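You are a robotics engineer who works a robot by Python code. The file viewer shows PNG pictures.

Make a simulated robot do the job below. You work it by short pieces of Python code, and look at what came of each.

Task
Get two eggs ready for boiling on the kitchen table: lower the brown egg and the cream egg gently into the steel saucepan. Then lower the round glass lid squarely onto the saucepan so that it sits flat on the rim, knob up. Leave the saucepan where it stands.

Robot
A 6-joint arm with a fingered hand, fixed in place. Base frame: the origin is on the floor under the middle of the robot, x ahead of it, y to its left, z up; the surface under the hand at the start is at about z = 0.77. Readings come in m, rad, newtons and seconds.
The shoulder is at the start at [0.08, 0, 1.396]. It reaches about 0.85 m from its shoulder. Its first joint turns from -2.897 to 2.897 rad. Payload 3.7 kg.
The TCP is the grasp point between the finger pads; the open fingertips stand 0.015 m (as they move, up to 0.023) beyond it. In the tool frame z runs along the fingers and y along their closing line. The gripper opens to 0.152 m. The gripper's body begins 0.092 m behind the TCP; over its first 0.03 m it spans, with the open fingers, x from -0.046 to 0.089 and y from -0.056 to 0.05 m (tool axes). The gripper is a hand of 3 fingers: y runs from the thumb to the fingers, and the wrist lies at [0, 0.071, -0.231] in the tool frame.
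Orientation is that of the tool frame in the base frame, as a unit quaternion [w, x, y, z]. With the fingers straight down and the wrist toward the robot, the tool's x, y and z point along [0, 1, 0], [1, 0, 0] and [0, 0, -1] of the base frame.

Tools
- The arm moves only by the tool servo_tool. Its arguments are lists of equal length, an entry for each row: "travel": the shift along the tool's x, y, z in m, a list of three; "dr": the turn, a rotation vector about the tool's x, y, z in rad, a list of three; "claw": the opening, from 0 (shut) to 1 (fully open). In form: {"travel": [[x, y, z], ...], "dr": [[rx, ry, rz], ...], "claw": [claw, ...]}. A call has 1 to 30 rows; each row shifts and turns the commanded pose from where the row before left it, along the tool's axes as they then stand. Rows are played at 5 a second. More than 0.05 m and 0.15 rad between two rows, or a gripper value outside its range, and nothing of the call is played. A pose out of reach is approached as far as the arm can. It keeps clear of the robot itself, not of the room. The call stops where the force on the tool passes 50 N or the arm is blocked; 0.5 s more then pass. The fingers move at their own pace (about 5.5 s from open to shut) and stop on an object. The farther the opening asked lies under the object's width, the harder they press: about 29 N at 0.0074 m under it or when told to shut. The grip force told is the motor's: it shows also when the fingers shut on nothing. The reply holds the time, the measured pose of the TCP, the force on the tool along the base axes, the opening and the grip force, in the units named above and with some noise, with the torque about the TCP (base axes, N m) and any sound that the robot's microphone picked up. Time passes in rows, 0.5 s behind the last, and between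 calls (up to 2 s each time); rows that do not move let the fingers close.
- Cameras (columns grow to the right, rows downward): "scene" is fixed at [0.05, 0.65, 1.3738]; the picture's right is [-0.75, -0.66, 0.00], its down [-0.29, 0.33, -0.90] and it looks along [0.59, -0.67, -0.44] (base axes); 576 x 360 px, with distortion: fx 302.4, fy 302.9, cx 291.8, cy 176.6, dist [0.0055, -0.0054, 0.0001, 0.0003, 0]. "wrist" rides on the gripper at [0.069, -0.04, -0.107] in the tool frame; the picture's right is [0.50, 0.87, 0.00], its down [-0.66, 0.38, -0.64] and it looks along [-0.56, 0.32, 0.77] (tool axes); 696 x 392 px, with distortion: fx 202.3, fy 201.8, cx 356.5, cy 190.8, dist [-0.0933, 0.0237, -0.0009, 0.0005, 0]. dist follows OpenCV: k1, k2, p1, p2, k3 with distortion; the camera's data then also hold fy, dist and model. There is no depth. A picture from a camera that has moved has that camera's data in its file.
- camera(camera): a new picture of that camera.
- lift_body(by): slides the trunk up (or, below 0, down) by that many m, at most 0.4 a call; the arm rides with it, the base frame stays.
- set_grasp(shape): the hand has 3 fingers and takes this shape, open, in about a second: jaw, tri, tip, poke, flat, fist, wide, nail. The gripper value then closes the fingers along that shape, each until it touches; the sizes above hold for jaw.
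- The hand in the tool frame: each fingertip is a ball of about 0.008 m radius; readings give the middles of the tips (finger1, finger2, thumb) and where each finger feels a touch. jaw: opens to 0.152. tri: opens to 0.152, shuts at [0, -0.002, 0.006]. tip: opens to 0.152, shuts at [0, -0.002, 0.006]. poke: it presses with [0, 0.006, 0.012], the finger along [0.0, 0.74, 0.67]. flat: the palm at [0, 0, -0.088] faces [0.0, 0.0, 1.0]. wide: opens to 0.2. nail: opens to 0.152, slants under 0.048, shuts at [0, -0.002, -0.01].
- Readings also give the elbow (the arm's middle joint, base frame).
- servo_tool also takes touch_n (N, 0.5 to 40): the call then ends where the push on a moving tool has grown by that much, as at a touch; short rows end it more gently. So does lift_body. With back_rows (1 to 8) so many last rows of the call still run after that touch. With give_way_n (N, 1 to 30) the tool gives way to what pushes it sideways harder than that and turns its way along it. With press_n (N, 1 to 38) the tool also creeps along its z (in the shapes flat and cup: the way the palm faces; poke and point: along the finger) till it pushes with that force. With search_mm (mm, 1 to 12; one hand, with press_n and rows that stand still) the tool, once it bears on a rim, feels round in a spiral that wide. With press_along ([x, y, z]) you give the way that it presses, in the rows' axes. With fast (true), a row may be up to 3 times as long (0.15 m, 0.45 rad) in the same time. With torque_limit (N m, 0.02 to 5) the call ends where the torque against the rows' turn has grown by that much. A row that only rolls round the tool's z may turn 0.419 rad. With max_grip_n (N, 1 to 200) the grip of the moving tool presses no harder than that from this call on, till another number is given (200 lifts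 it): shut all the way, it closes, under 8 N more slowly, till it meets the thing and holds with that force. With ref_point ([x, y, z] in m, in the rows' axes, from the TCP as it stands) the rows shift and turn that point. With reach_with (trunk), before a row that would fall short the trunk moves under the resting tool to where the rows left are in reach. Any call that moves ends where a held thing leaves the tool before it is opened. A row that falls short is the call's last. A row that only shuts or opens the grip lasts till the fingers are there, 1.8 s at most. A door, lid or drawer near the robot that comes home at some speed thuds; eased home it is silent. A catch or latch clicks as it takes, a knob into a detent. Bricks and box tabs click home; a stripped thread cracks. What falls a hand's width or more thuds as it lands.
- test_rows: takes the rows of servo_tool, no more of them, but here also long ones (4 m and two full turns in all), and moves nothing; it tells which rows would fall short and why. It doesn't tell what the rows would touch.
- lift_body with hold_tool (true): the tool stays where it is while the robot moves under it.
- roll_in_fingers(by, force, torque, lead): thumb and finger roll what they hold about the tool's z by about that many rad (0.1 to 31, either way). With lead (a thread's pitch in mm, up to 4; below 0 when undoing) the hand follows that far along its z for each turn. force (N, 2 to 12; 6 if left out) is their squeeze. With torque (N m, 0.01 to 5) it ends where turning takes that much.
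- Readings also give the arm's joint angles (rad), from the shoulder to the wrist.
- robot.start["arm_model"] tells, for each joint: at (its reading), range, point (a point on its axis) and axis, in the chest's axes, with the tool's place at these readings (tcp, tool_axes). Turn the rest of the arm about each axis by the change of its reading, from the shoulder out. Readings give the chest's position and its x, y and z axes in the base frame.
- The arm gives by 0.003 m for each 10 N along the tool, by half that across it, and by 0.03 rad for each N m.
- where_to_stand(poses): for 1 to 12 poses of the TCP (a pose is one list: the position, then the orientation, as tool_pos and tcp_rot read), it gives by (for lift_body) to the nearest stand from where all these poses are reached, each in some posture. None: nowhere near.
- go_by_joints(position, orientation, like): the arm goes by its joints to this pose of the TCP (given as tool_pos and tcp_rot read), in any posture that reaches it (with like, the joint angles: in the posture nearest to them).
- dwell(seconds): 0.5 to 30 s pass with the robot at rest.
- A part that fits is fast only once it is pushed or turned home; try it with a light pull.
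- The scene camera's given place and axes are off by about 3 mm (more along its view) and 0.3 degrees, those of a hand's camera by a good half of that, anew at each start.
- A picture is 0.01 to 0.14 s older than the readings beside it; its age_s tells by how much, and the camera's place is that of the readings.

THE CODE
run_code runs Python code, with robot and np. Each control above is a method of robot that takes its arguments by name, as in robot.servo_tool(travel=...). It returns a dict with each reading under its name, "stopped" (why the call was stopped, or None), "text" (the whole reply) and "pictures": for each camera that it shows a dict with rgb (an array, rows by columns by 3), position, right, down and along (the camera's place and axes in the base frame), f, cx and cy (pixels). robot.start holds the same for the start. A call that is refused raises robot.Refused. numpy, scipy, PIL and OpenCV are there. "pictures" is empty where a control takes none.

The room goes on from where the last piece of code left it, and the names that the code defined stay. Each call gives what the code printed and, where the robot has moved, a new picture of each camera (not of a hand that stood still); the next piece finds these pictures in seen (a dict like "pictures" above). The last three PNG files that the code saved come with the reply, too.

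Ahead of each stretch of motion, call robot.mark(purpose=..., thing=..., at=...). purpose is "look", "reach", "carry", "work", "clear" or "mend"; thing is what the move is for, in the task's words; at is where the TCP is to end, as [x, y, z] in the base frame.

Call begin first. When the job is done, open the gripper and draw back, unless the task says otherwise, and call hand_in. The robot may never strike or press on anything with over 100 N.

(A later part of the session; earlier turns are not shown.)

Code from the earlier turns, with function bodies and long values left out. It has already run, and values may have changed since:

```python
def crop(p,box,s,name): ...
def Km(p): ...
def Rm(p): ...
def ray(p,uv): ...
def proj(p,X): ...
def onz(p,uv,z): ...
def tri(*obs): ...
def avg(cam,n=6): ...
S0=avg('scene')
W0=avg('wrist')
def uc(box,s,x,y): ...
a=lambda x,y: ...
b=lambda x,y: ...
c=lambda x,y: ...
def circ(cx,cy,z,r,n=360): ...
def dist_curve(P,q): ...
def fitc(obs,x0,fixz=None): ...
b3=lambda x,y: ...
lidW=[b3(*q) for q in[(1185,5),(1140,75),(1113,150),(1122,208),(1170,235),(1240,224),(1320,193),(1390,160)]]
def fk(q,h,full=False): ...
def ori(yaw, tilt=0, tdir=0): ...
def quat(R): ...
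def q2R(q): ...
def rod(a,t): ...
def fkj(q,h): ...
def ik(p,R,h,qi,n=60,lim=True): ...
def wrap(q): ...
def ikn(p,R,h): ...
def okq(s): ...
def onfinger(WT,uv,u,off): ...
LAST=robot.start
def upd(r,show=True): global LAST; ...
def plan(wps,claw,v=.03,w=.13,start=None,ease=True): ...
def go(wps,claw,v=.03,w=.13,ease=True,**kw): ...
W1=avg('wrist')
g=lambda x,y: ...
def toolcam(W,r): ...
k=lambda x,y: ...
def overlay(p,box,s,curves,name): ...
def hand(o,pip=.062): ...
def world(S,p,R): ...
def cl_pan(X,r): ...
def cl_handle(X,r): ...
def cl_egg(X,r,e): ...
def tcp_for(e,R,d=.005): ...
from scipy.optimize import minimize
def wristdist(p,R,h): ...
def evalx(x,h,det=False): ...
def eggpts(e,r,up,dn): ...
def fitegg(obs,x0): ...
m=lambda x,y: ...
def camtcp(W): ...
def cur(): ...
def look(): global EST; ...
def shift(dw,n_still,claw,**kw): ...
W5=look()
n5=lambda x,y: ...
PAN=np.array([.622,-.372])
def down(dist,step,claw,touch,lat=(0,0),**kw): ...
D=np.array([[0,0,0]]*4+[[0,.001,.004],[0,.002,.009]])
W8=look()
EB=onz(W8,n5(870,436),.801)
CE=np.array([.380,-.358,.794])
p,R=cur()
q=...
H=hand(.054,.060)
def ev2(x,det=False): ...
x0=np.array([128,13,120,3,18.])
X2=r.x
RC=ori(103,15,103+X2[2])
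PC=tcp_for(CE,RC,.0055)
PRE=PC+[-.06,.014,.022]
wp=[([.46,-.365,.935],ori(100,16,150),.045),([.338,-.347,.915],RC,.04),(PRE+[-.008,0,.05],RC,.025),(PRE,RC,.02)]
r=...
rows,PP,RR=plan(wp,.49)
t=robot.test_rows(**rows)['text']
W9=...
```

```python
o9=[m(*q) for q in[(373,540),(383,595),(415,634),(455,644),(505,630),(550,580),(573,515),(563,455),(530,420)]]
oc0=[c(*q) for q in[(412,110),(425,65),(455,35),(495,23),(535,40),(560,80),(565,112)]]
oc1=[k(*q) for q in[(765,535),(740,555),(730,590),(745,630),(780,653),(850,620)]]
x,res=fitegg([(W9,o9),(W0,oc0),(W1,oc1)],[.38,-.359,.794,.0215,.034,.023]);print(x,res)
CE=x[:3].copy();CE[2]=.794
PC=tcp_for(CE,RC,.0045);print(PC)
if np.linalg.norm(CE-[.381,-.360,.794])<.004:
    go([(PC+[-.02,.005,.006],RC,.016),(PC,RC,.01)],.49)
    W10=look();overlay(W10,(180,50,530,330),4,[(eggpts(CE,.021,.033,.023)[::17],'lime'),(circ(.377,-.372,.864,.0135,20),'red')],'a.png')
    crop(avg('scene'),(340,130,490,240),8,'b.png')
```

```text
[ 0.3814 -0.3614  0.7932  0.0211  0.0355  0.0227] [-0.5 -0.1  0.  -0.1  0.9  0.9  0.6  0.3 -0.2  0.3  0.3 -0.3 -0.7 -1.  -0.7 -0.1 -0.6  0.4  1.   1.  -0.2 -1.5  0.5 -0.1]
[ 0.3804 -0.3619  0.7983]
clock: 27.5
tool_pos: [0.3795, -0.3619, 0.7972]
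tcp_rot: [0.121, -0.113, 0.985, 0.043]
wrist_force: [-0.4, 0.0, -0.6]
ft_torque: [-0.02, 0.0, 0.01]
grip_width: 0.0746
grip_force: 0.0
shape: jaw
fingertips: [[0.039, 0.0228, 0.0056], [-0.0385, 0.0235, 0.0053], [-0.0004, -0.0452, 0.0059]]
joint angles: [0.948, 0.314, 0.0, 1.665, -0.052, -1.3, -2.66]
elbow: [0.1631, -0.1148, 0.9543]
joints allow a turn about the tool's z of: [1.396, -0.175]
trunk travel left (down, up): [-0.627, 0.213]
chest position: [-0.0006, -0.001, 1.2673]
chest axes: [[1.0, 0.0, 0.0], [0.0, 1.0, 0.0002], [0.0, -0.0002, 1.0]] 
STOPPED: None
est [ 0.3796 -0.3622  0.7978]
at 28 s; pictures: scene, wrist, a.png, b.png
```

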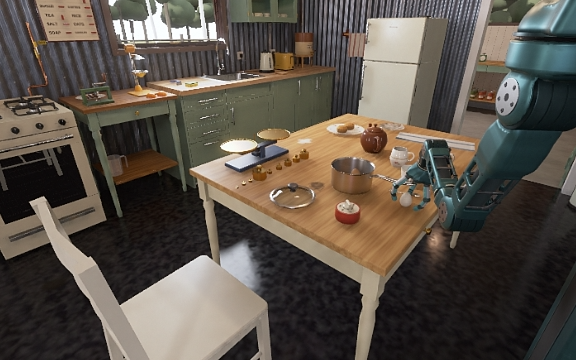

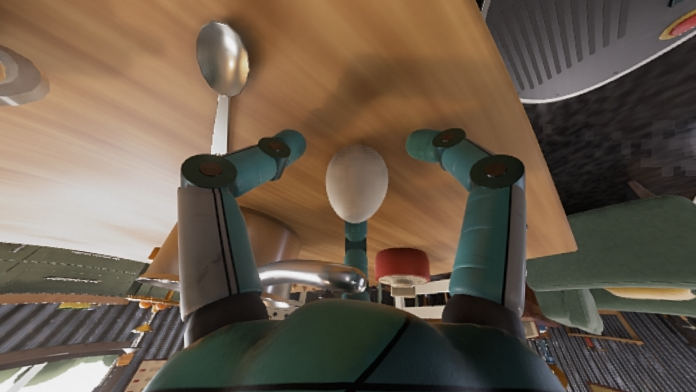

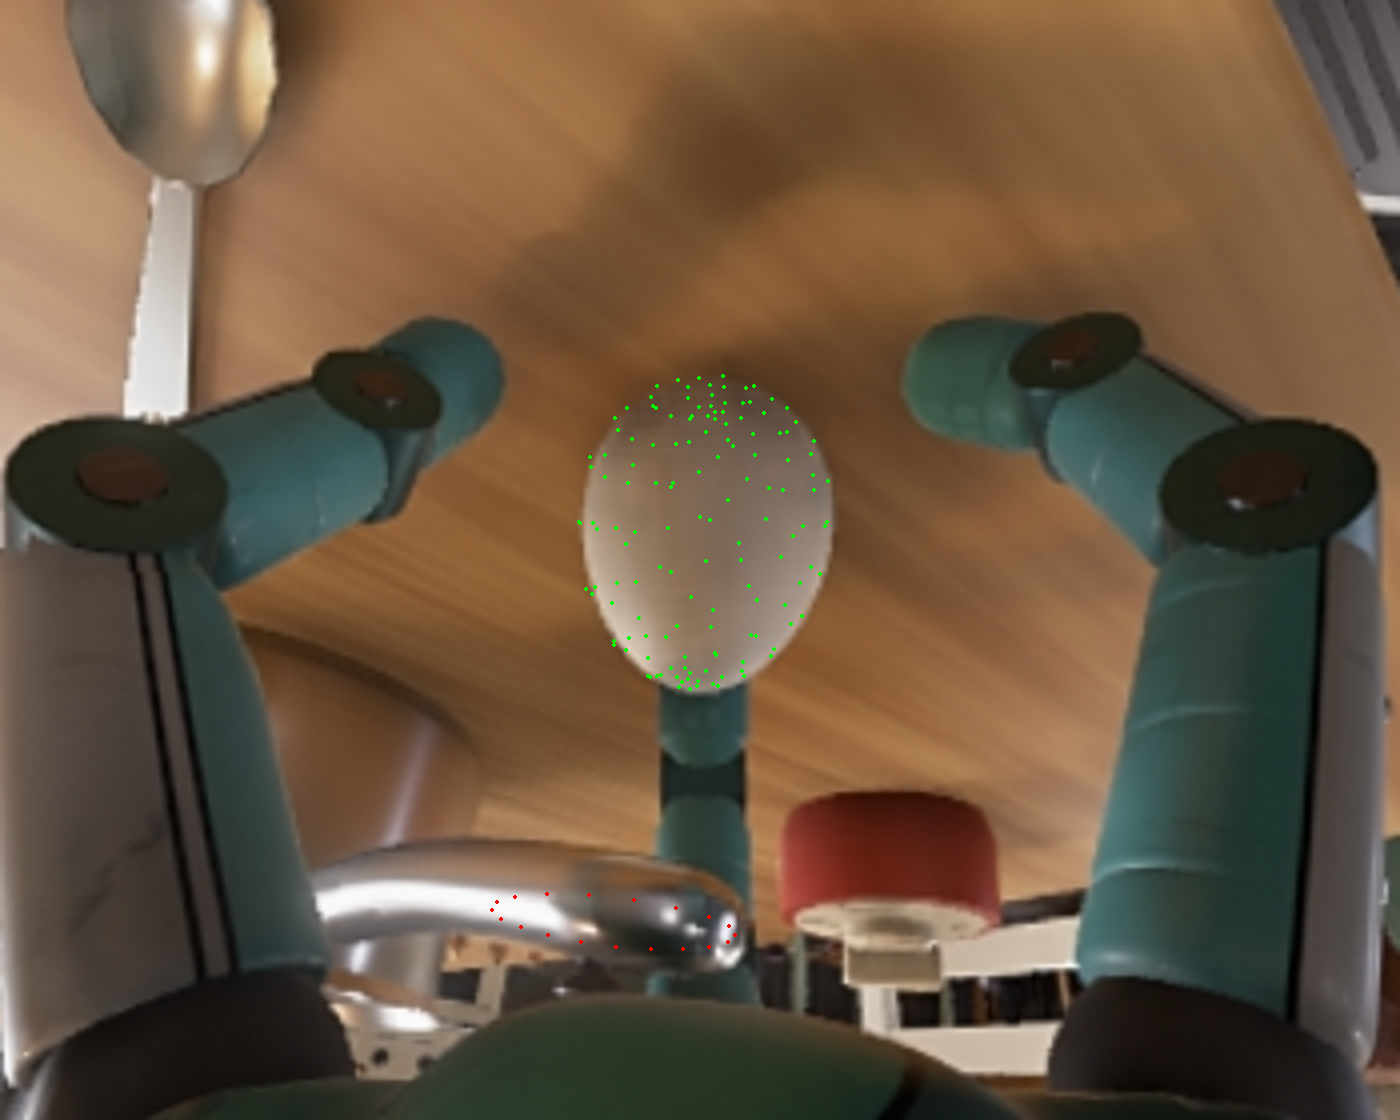

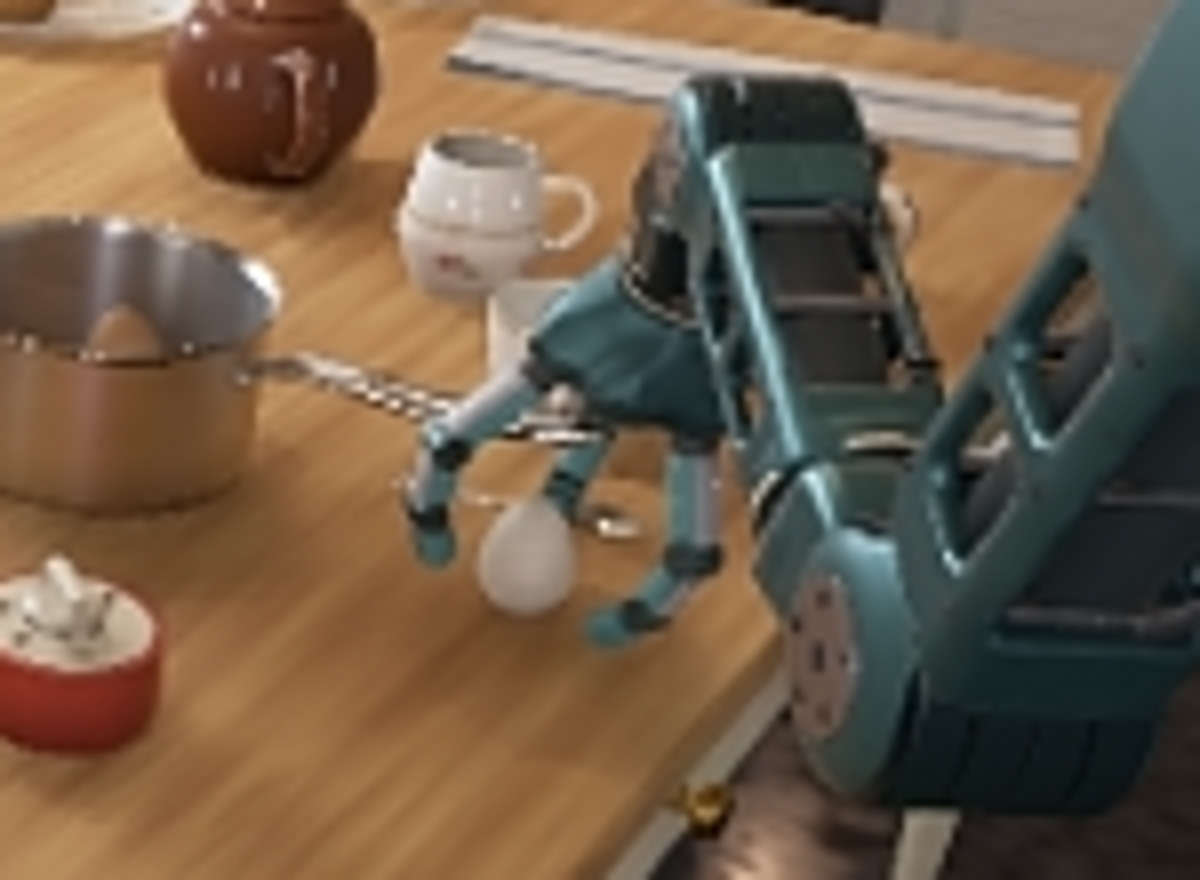

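```python
shift([0,0,0],3,0,max_grip_n=5)
W11=look();crop(W11,(180,50,530,330),4,'a.png')
RP2=ori(129,15,129+X2[2]);E2=np.r_[PAN+X2[3:5]/1000,.798];P2=tcp_for(E2,RP2,.0045)
p,R=cur()
wp=[(p+[-.004,.001,.006],R,.008),(p+[-.048,.010,.012],R,.018),(p+[-.06,.018,.05],R,.028),(p+[-.04,.025,.115],ori(108,15,108+X2[2]),.03),([.47,-.34,.935],ori(120,15,120+X2[2]),.04),(np.r_[P2[:2],.92],RP2,.035)]
rows,PP,RR=plan(wp,0)
q=np.array(LAST['joint angles']);HE=np.r_[hand(.042,.057),[[0,0,.005,.022]]]
for p_,R_ in zip(PP,RR.as_matrix()):
    X,r=world(HE,p_,R_);X=np.r_[X,[X[-1]+[0,0,.02]]];r=np.r_[r,.016];q,e=ik(p_,R_,1.267,q)
    print(p_.round(3),'handle %.0f pan %.0f'%(1e3*cl_handle(X,r),1e3*cl_pan(X,r)),q.round(2),round(e,4))
print(robot.test_rows(**rows)['text'])
```

```text
clock: 30.1
tool_pos: [0.3798, -0.3618, 0.7967]
tcp_rot: [0.121, -0.113, 0.985, 0.042]
wrist_force: [-0.3, 1.0, 0.8]
mean force: [-0.05, 0.0, 0.19]
ft_torque: [0.04, 0.01, -0.03]
grip_width: 0.0398
grip_force: 4.9
shape: jaw
fingertips: [[0.0246, 0.0145, 0.0049], [-0.0229, 0.0135, 0.006], [0.0004, -0.0276, 0.0064]]
touch: [[0.0186, 0.011, 0.0058], [-0.0178, 0.0106, 0.0059], [0.001, -0.021, 0.0048]]
joint angles: [0.948, 0.314, 0.0, 1.663, -0.052, -1.299, -2.658]
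elbow: [0.1631, -0.1148, 0.9543]
joints allow a turn about the tool's z of: [1.396, -0.175]
trunk travel left (down, up): [-0.627, 0.213]
chest position: [-0.0006, -0.001, 1.2673]
chest axes: [[1.0, 0.0, 0.0], [0.0, 1.0, 0.0001], [0.0, -0.0001, 1.0]] 
STOPPED: None
est [ 0.3799 -0.3621  0.7973]
[ 0.38  -0.362  0.797] handle 10 pan 117 [ 0.94  0.31  0.    1.66 -0.06 -1.3  -2.65] 0.0
[ 0.378 -0.362  0.801] handle 12 pan 118 [ 0.94  0.31  0.    1.68 -0.06 -1.31 -2.66] 0.0
[ 0.37  -0.36   0.805] handle 14 pan 127 [ 0.96  0.3   0.    1.72 -0.05 -1.33 -2.67] 0.0
[ 0.351 -0.357  0.806] handle 17 pan 147 [ 1.    0.26  0.    1.78 -0.02 -1.36 -2.71] 0.0
[ 0.333 -0.353  0.809] handle 27 pan 165 [ 1.03  0.23  0.    1.83  0.   -1.38 -2.74] 0.0
[ 0.323 -0.347  0.828] handle 29 pan 177 [ 1.05  0.22  0.    1.92  0.01 -1.46 -2.75] 0.0
[ 0.321 -0.343  0.858] handle 26 pan 183 [ 1.05  0.25  0.    2.    0.02 -1.58 -2.76] 0.0
[ 0.328 -0.339  0.889] handle 22 pan 184 [ 1.04  0.31  0.    2.06  0.04 -1.69 -2.77] 0.0
[ 0.34  -0.337  0.912] handle 31 pan 178 [ 1.01  0.37  0.    2.07  0.05 -1.76 -2.78] 0.0
[ 0.364 -0.337  0.922] handle 33 pan 156 [ 0.97  0.43  0.    2.01  0.06 -1.76 -2.79] 0.0
[ 0.406 -0.338  0.93 ] handle 39 pan 120 [ 0.89  0.51  0.    1.9   0.05 -1.73 -2.78] 0.0
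[ 0.45  -0.339  0.934] handle 43 pan 85 [ 0.82  0.59  0.    1.76  0.04 -1.67 -2.78] 0.0
[ 0.487 -0.341  0.935] handle 43 pan 61 [ 0.77  0.66  0.    1.62  0.04 -1.6  -2.78] 0.0
[ 0.522 -0.343  0.934] handle 42 pan 46 [ 0.73  0.73  0.    1.47  0.03 -1.52 -2.77] 0.0
[ 0.555 -0.347  0.933] handle 41 pan 44 [ 0.7   0.81  0.    1.29  0.03 -1.42 -2.77] 0.0
[ 0.588 -0.351  0.93 ] handle 46 pan 50 [ 0.67  0.91  0.    1.07  0.04 -1.3  -2.78] 0.0001
[ 0.619 -0.356  0.924] handle 55 pan 62 [ 0.65  1.04  0.    0.77  0.04 -1.13 -2.8 ] 0.0
[ 0.634 -0.359  0.92 ] handle 61 pan 59 [ 0.64  1.14  0.    0.53  0.05 -0.99 -2.81] 0.0
every row is in reach
fingertips at the last pose, as now bent (base frame): [[0.606, -0.363, 0.911], [0.643, -0.334, 0.922], [0.651, -0.379, 0.914]]
at 30 s; pictures: scene, wrist, a.png
```

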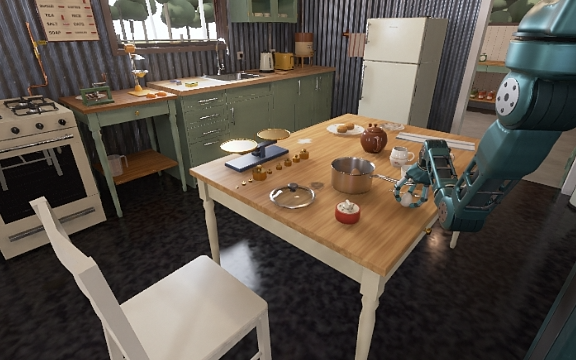

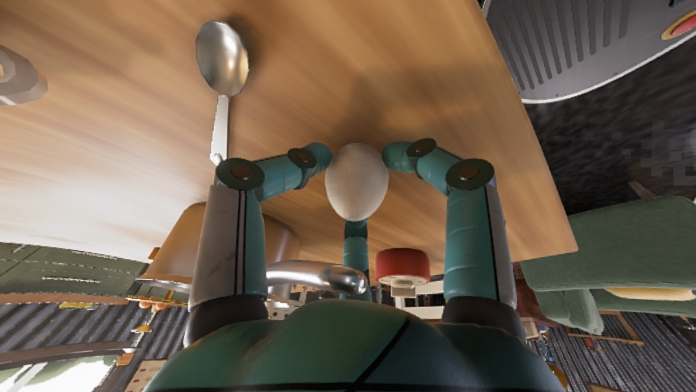

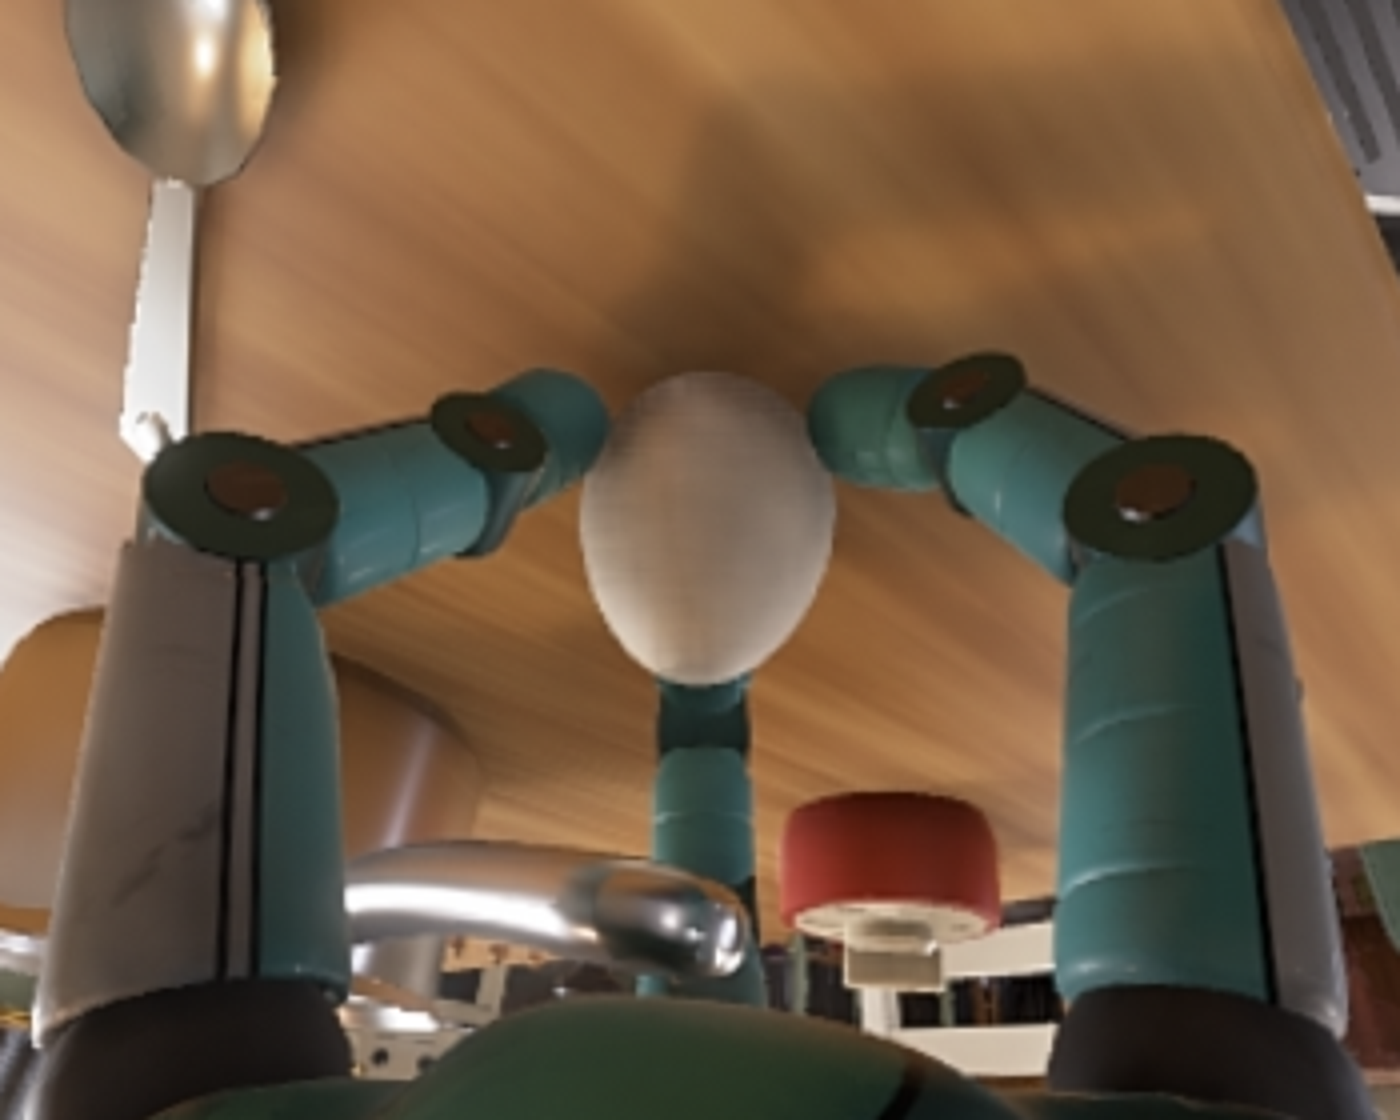

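```python
robot.mark(purpose='carry',thing='cream egg',at=P2.tolist())
go(wp,0)
W12=look();S12=avg('scene')
cv=[(circ(*PAN,.862,.089,90),'lime'),(circ(*PAN,.778,.081,90),'blue'),(eggpts(EB-[0,0,.003],.021,.033,.023)[::17],'red')]
overlay(W12,(180,50,530,330),4,cv,'a.png');overlay(S12,(290,90,450,210),8,cv,'b.png')
```

```text
clock: 34.3
tool_pos: [0.6331, -0.36, 0.9217]
tcp_rot: [0.114, -0.33, 0.934, 0.072]
wrist_force: [0.3, 0.3, -0.2]
ft_torque: [0.0, 0.0, 0.02]
grip_width: 0.0405
grip_force: 4.9
shape: jaw
fingertips: [[0.0247, 0.015, 0.0054], [-0.0229, 0.0135, 0.006], [0.0004, -0.0276, 0.0064]]
touch: [[0.0198, 0.011, 0.0066], [-0.0191, 0.0102, 0.0064], [0.0014, -0.0208, 0.0052]]
joint angles: [0.646, 1.133, 0.0, 0.553, 0.065, -1.005, -2.817]
elbow: [0.3403, -0.1961, 1.1538]
joints allow a turn about the tool's z of: [0.349, 0.0]
trunk travel left (down, up): [-0.627, 0.213]
chest position: [-0.0003, -0.0011, 1.2673]
chest axes: [[1.0, 0.0, -0.0003], [0.0, 1.0, 0.0003], [0.0003, -0.0003, 1.0]] 
STOPPED: None
est [ 0.6338 -0.3605  0.9222]
at 34 s; pictures: scene, wrist, a.png, b.png
```

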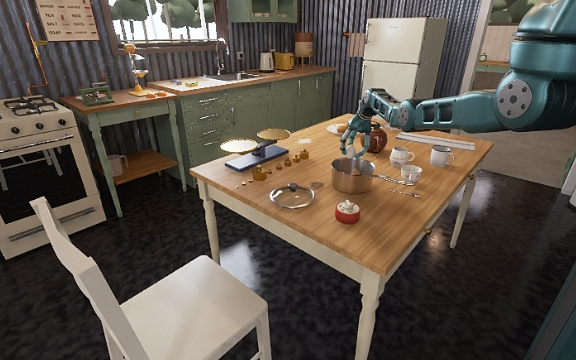

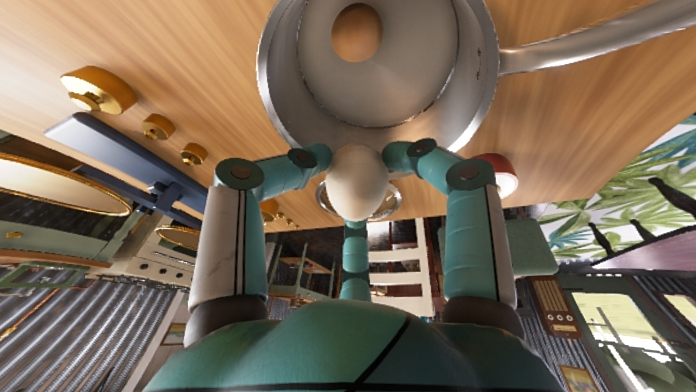

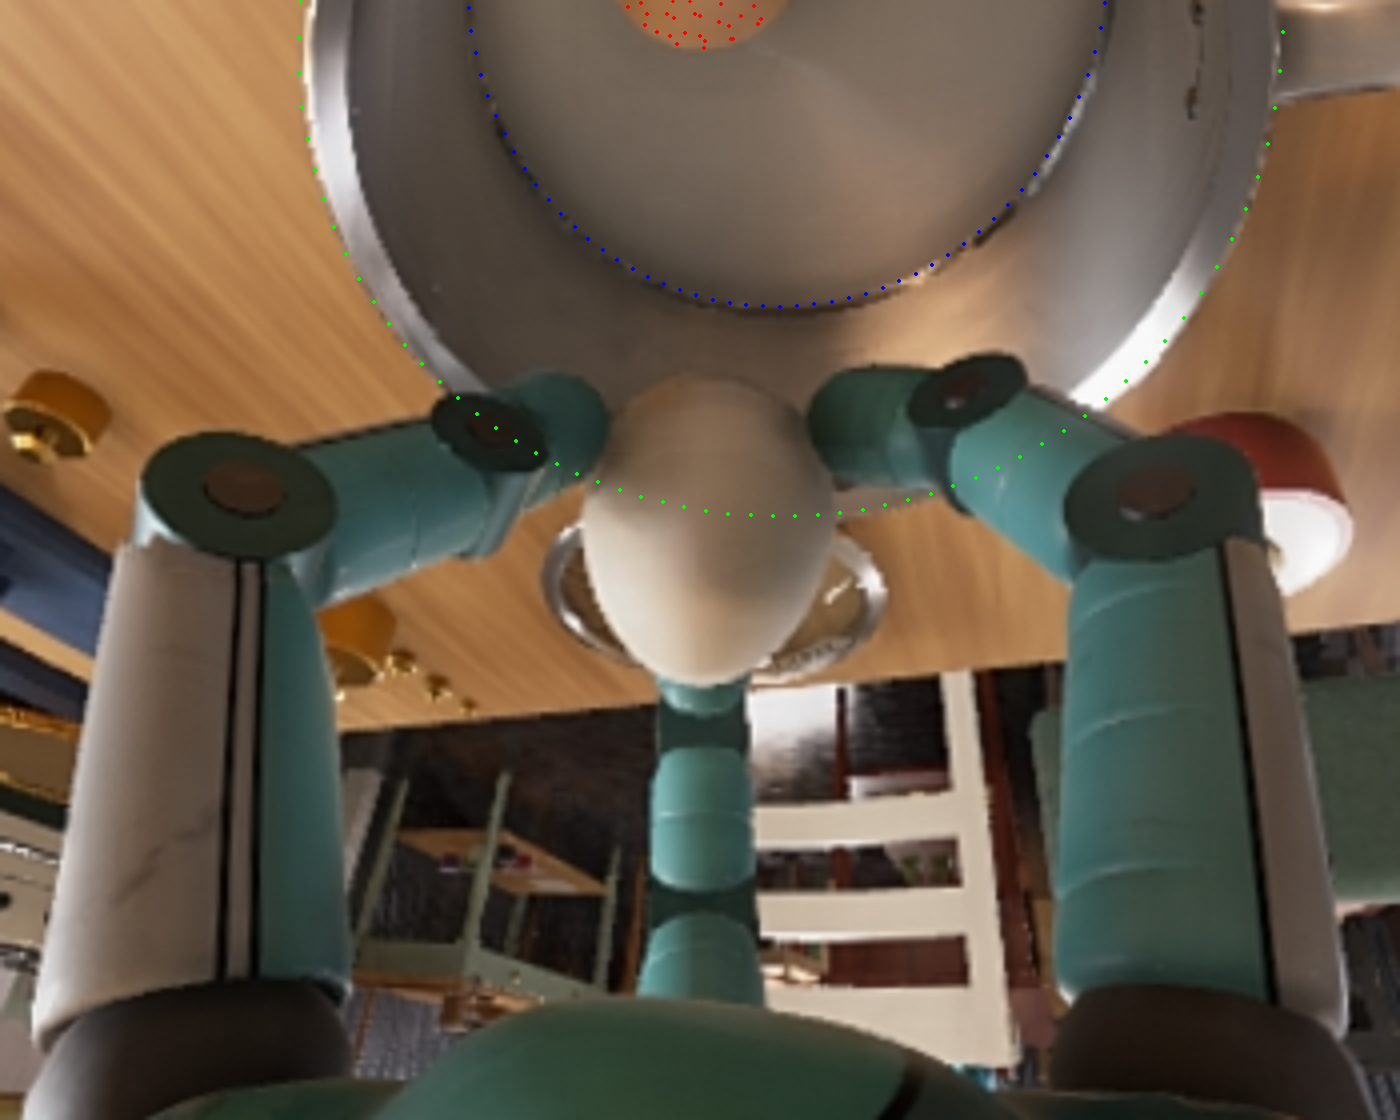

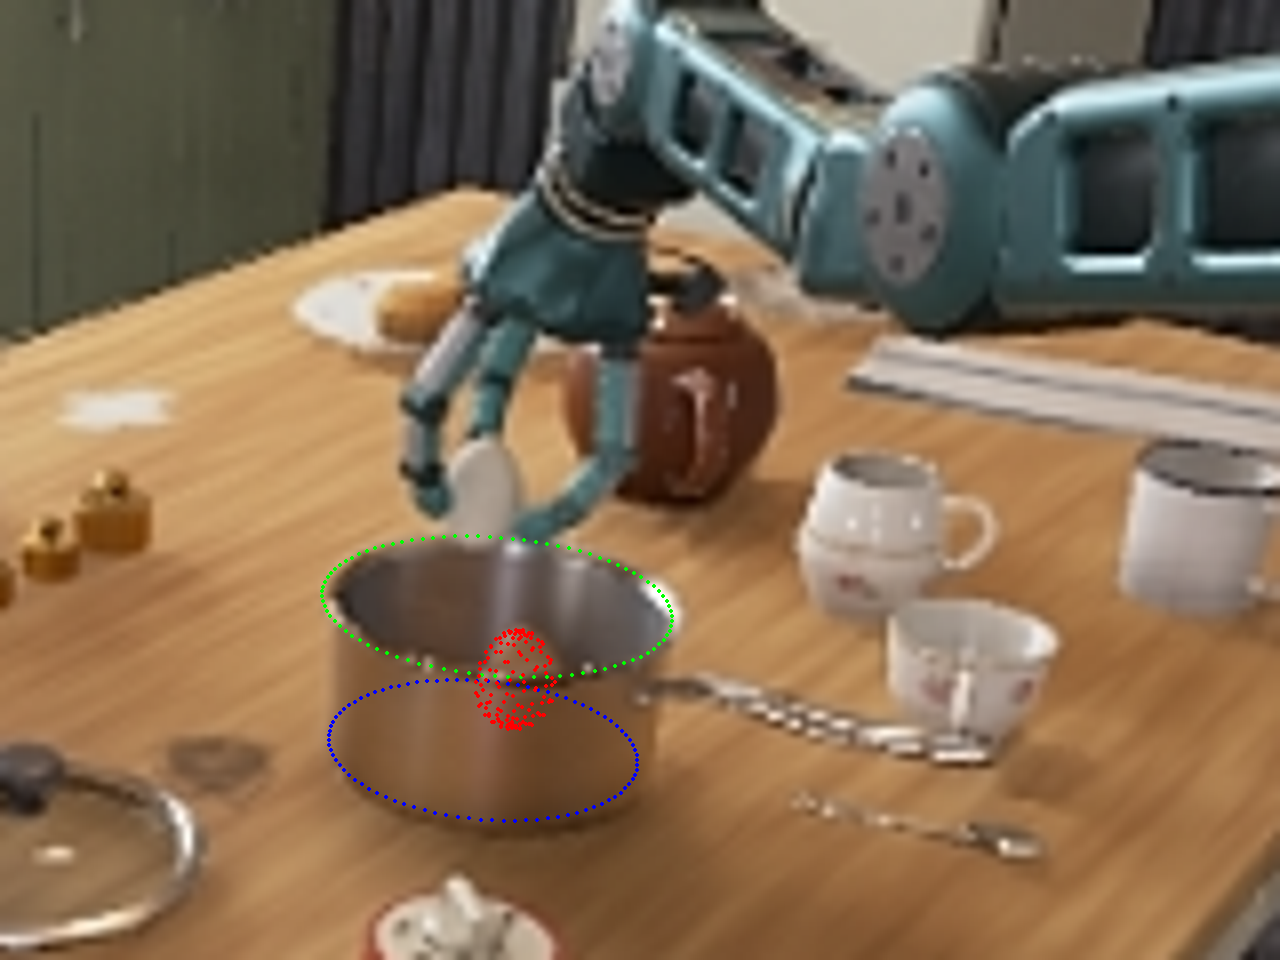

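```python
EB=onz(W12,(357,32.5),.801);print(EB)
p,R=cur()
for z in(.86,.83,.814,.801):
    X,r=world(np.r_[hand(.042,.057),[[0,0,.005,.021]]],np.r_[p[:2],z],R);print(z,round(1e3*cl_pan(X,r),1),round(1e3*cl_egg(X,r,EB-[0,0,.003]),1))
upd(robot.lift_body(by=-.110))
W13=look()
if np.linalg.norm(LAST['wrist_force'])<2.5:
    down(cur()[0][2]-.7965,.0012,0,1.5,lat=(0,.002))
W14=look();S14=avg('scene')
crop(W14,(100,0,600,340),3,'a.png');crop(S14,(290,90,450,210),8,'b.png')
```

```text
[ 0.6248 -0.4091  0.801 ]
0.86 25.4 27.0
0.83 14.4 14.4
0.814 12.1 9.3
0.801 4.6 6.9
clock: 36.3
tool_pos: [0.6319, -0.3616, 0.8115]
tcp_rot: [0.114, -0.33, 0.934, 0.072]
wrist_force: [0.3, -0.5, 0.4]
ft_torque: [-0.02, 0.01, 0.0]
grip_width: 0.0406
grip_force: 5.2
shape: jaw
fingertips: [[0.0247, 0.015, 0.0054], [-0.0229, 0.0135, 0.006], [0.0004, -0.0276, 0.0064]]
touch: [[0.0191, 0.0115, 0.0059], [-0.0178, 0.0097, 0.0063], [0.0005, -0.0195, 0.0053]]
joint angles: [0.646, 1.131, 0.0, 0.555, 0.065, -1.005, -2.817]
elbow: [0.339, -0.194, 1.0403]
trunk travel left (down, up): [-0.517, 0.323]
chest position: [-0.0008, 0.0009, 1.1572]
chest axes: [[1.0, 0.0, 0.0001], [0.0, 1.0, 0.0001], [-0.0001, -0.0001, 1.0]] 
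STOPPED: None
est [ 0.633  -0.361   0.8126]
clock: 38.9
tool_pos: [0.631, -0.3589, 0.8029]
tcp_rot: [0.114, -0.33, 0.934, 0.072]
wrist_force: [-0.6, 0.4, 0.3]
ft_torque: [-0.02, 0.0, -0.01]
grip_width: 0.0408
grip_force: 5.3
shape: jaw
fingertips: [[0.0247, 0.015, 0.0054], [-0.0236, 0.0135, 0.0056], [-0.0002, -0.0267, 0.005]]
touch: [[0.0194, 0.0106, 0.0055], [-0.018, 0.0111, 0.0058], [0.0011, -0.0199, 0.005]]
joint angles: [0.644, 1.122, 0.0, 0.536, 0.063, -0.979, -2.817]
elbow: [0.3357, -0.1921, 1.0433]
joints allow a turn about the tool's z of: [0.175, 0.0]
trunk travel left (down, up): [-0.517, 0.323]
chest position: [-0.0008, 0.0009, 1.1572]
chest axes: [[1.0, 0.0, 0.0], [0.0, 1.0, 0.0001], [0.0, -0.0001, 1.0]]
stopped in row 10: the force on the tool changed by as much as was asked; the commanded pose now lies on the row's line, as far along as the tool got 
STOPPED: stopped in row 10: the force on the tool changed by as much as was asked; the commanded pose now lies on the row's line, as far along as the tool got
est [ 0.6329 -0.3584  0.8024]
at 39 s; pictures: scene, wrist, a.png, b.png
```

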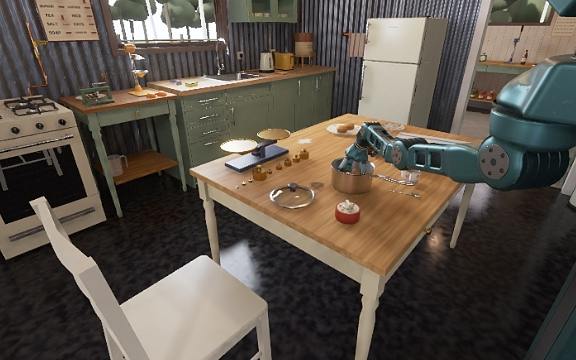

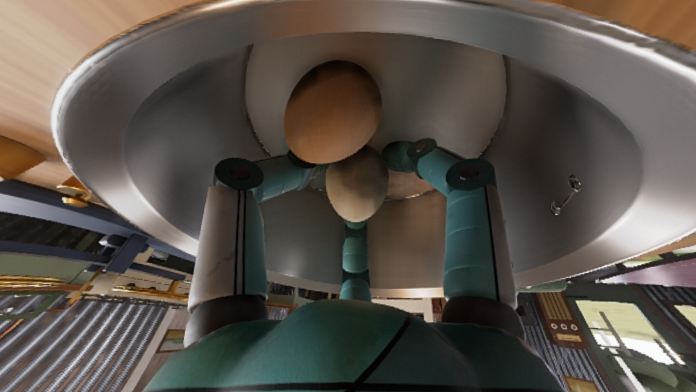

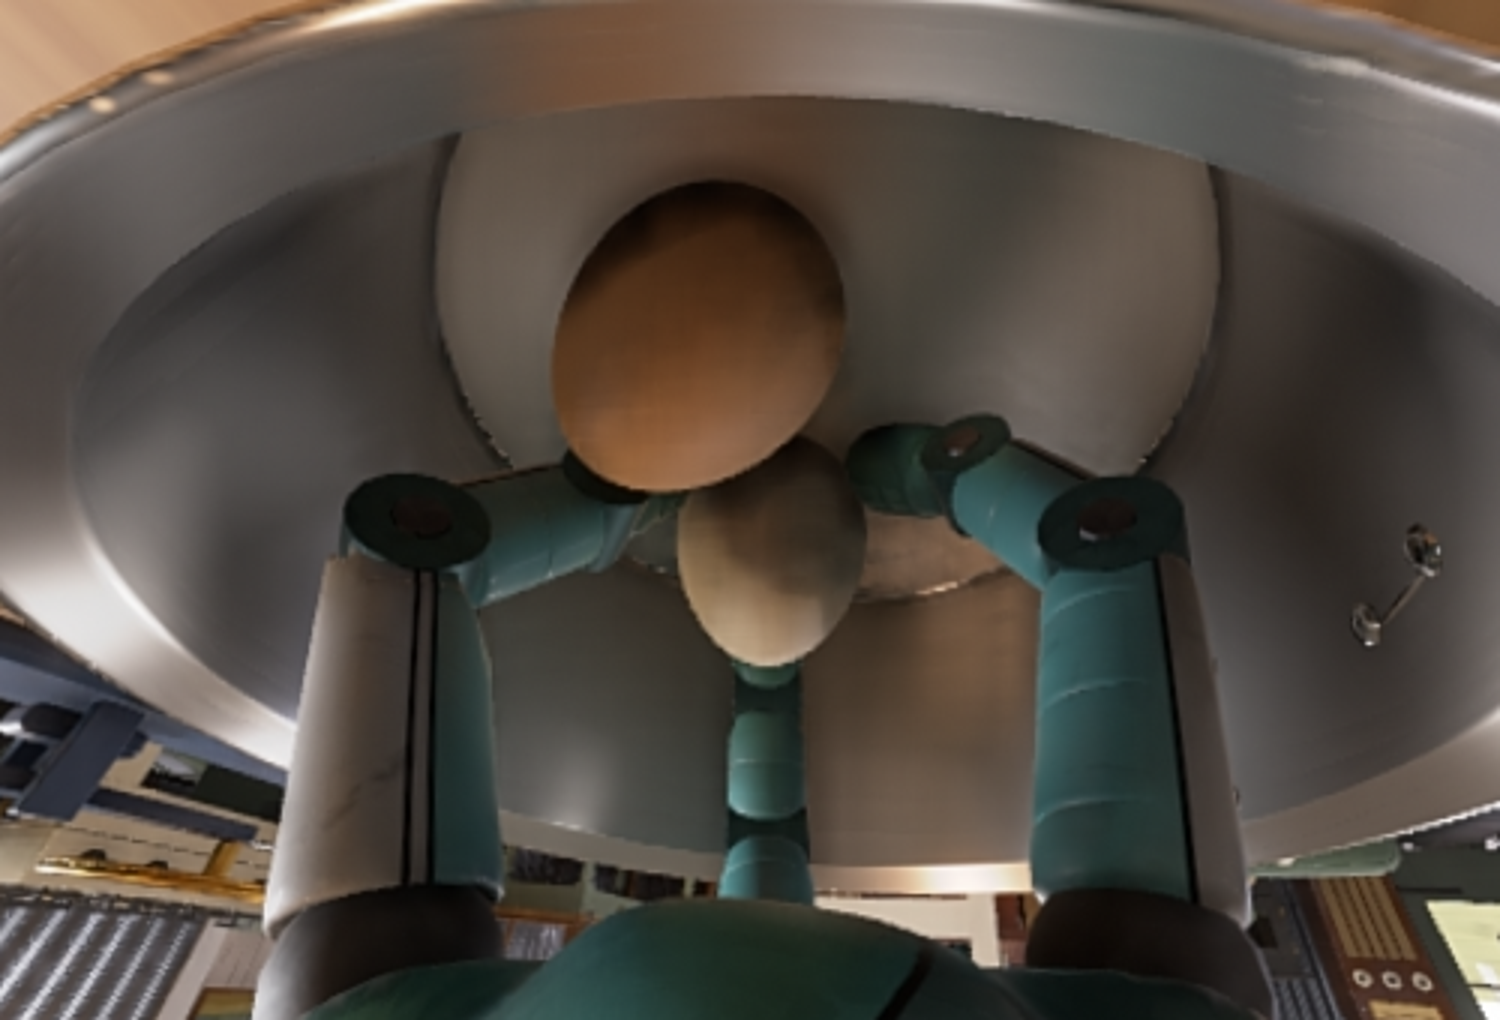

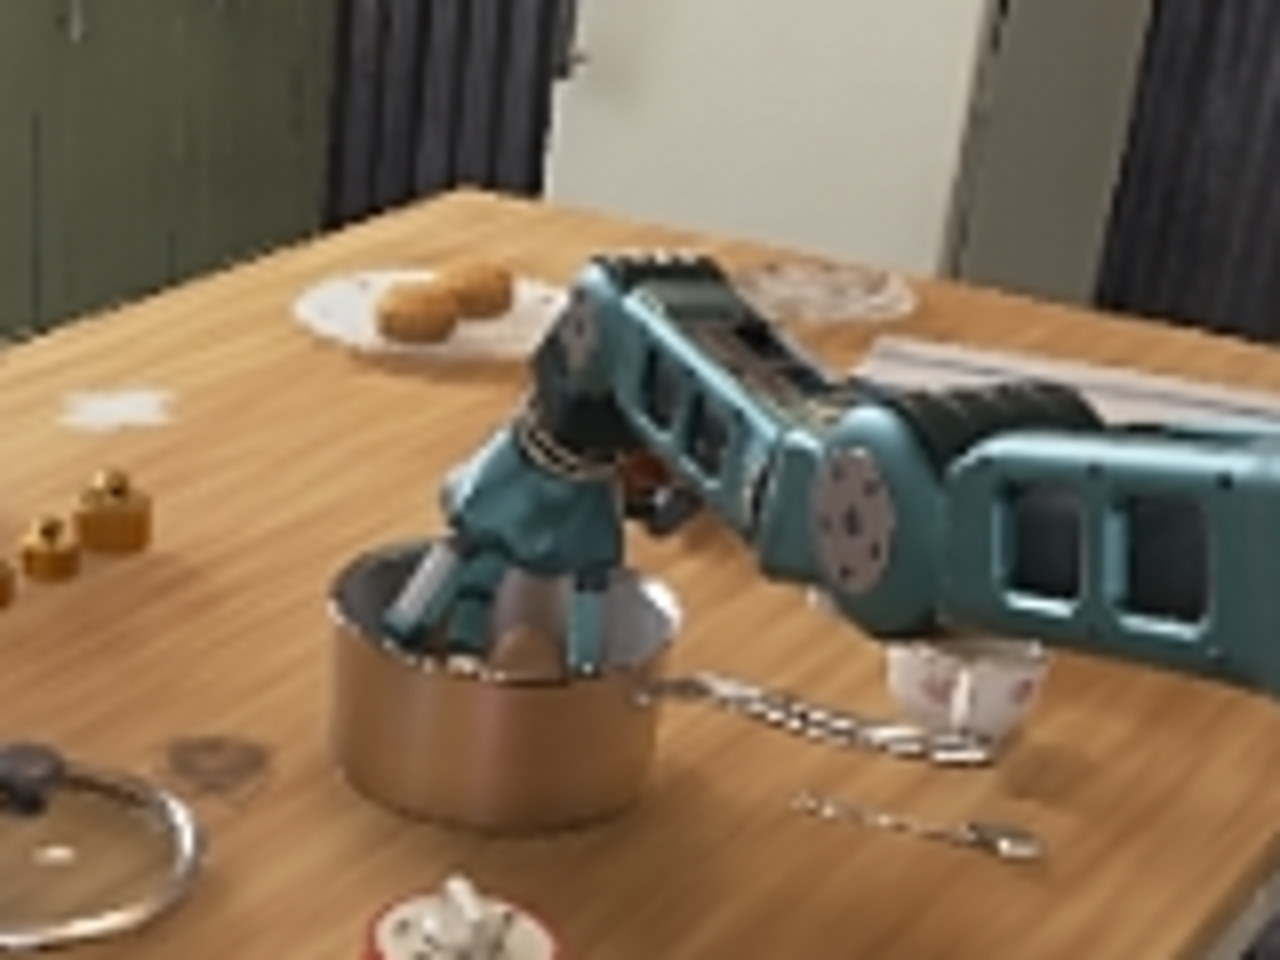

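```python
p,R=cur()
robot.mark(purpose='clear',thing='cream egg',at=[float(p[0]),float(p[1]),.91])
D=np.array([[0,0,0]]*3+[[0,0,.004],[-.001,-.001,.01],[-.001,-.001,.016],[0,0,.024],[0,0,.03],[0,0,.022]])
upd(robot.servo_tool(travel=(D@R).tolist(),dr=[[0,0,0]]*len(D),claw=[.35]*len(D)))
W15=look();S15=avg('scene')
print('knob top',tri((S0,b(330,403)),(W9,m(520,957))))
print('knob foot',tri((S0,b(330,452)),(W9,m(527,914))))
lid5=[n5(*q) for q in[(1025,845),(985,860),(958,895),(952,930),(968,975),(1250,882),(1290,907),(1325,955),(1337,1000)]]
lid12=[m(*q) for q in[(580,522),(552,545),(541,580),(555,618),(600,652),(845,520),(877,555),(887,595),(865,645),(815,675)]]
print(fitc([(W0,lidW),(W5,lid5),(W12,lid12)],[.736,-.126,.78,.09]))
crop(W15,(180,0,530,280),4,'a.png');crop(W9,(270,245,350,305),14,'b.png');crop(S15,(265,175,320,215),20,'c.png')
```

```text
clock: 42.0
tool_pos: [0.6307, -0.3604, 0.9075]
tcp_rot: [0.114, -0.331, 0.934, 0.071]
wrist_force: [-0.4, 0.1, -0.6]
ft_torque: [0.01, 0.03, 0.01]
grip_width: 0.0543
grip_force: 0.0
shape: jaw
fingertips: [[0.0297, 0.0174, 0.0062], [-0.0299, 0.0165, 0.0068], [0.0004, -0.0345, 0.0062]]
joint angles: [0.649, 1.201, 0.0, 0.763, 0.058, -1.283, -2.801]
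elbow: [0.3455, -0.1993, 1.0665]
joints allow a turn about the tool's z of: [0.524, -0.175]
trunk travel left (down, up): [-0.517, 0.323]
chest position: [-0.0008, 0.0009, 1.1572]
chest axes: [[1.0, 0.0, 0.0], [0.0, 1.0, 0.0001], [0.0, -0.0001, 1.0]] 
STOPPED: None
est [ 0.631  -0.3604  0.9079]
knob top (array([ 0.7321, -0.1276,  0.8268]), [array([0., 0.]), array([-0.,  0.])])
knob foot (array([ 0.733 , -0.1288,  0.8019]), [array([0. , 0.6]), array([-0.5,  0.7])])
(array([ 0.7349, -0.1303,  0.7811,  0.0892]), array([ 0.8,  0.2, -0.6, -1.1,  0.3,  0.1, -0.1,  0.1, -0.4,  0.8,  0.1,  0.3,  0.7, -1.3, -0.1, -1. , -0.9, -0.6, -0.3, -0.2,  0.2, -0. ,  3.3,  1.9,  0.3,
        0.4,  1. ]))
at 42 s; pictures: scene, wrist, a.png, b.png, c.png
```

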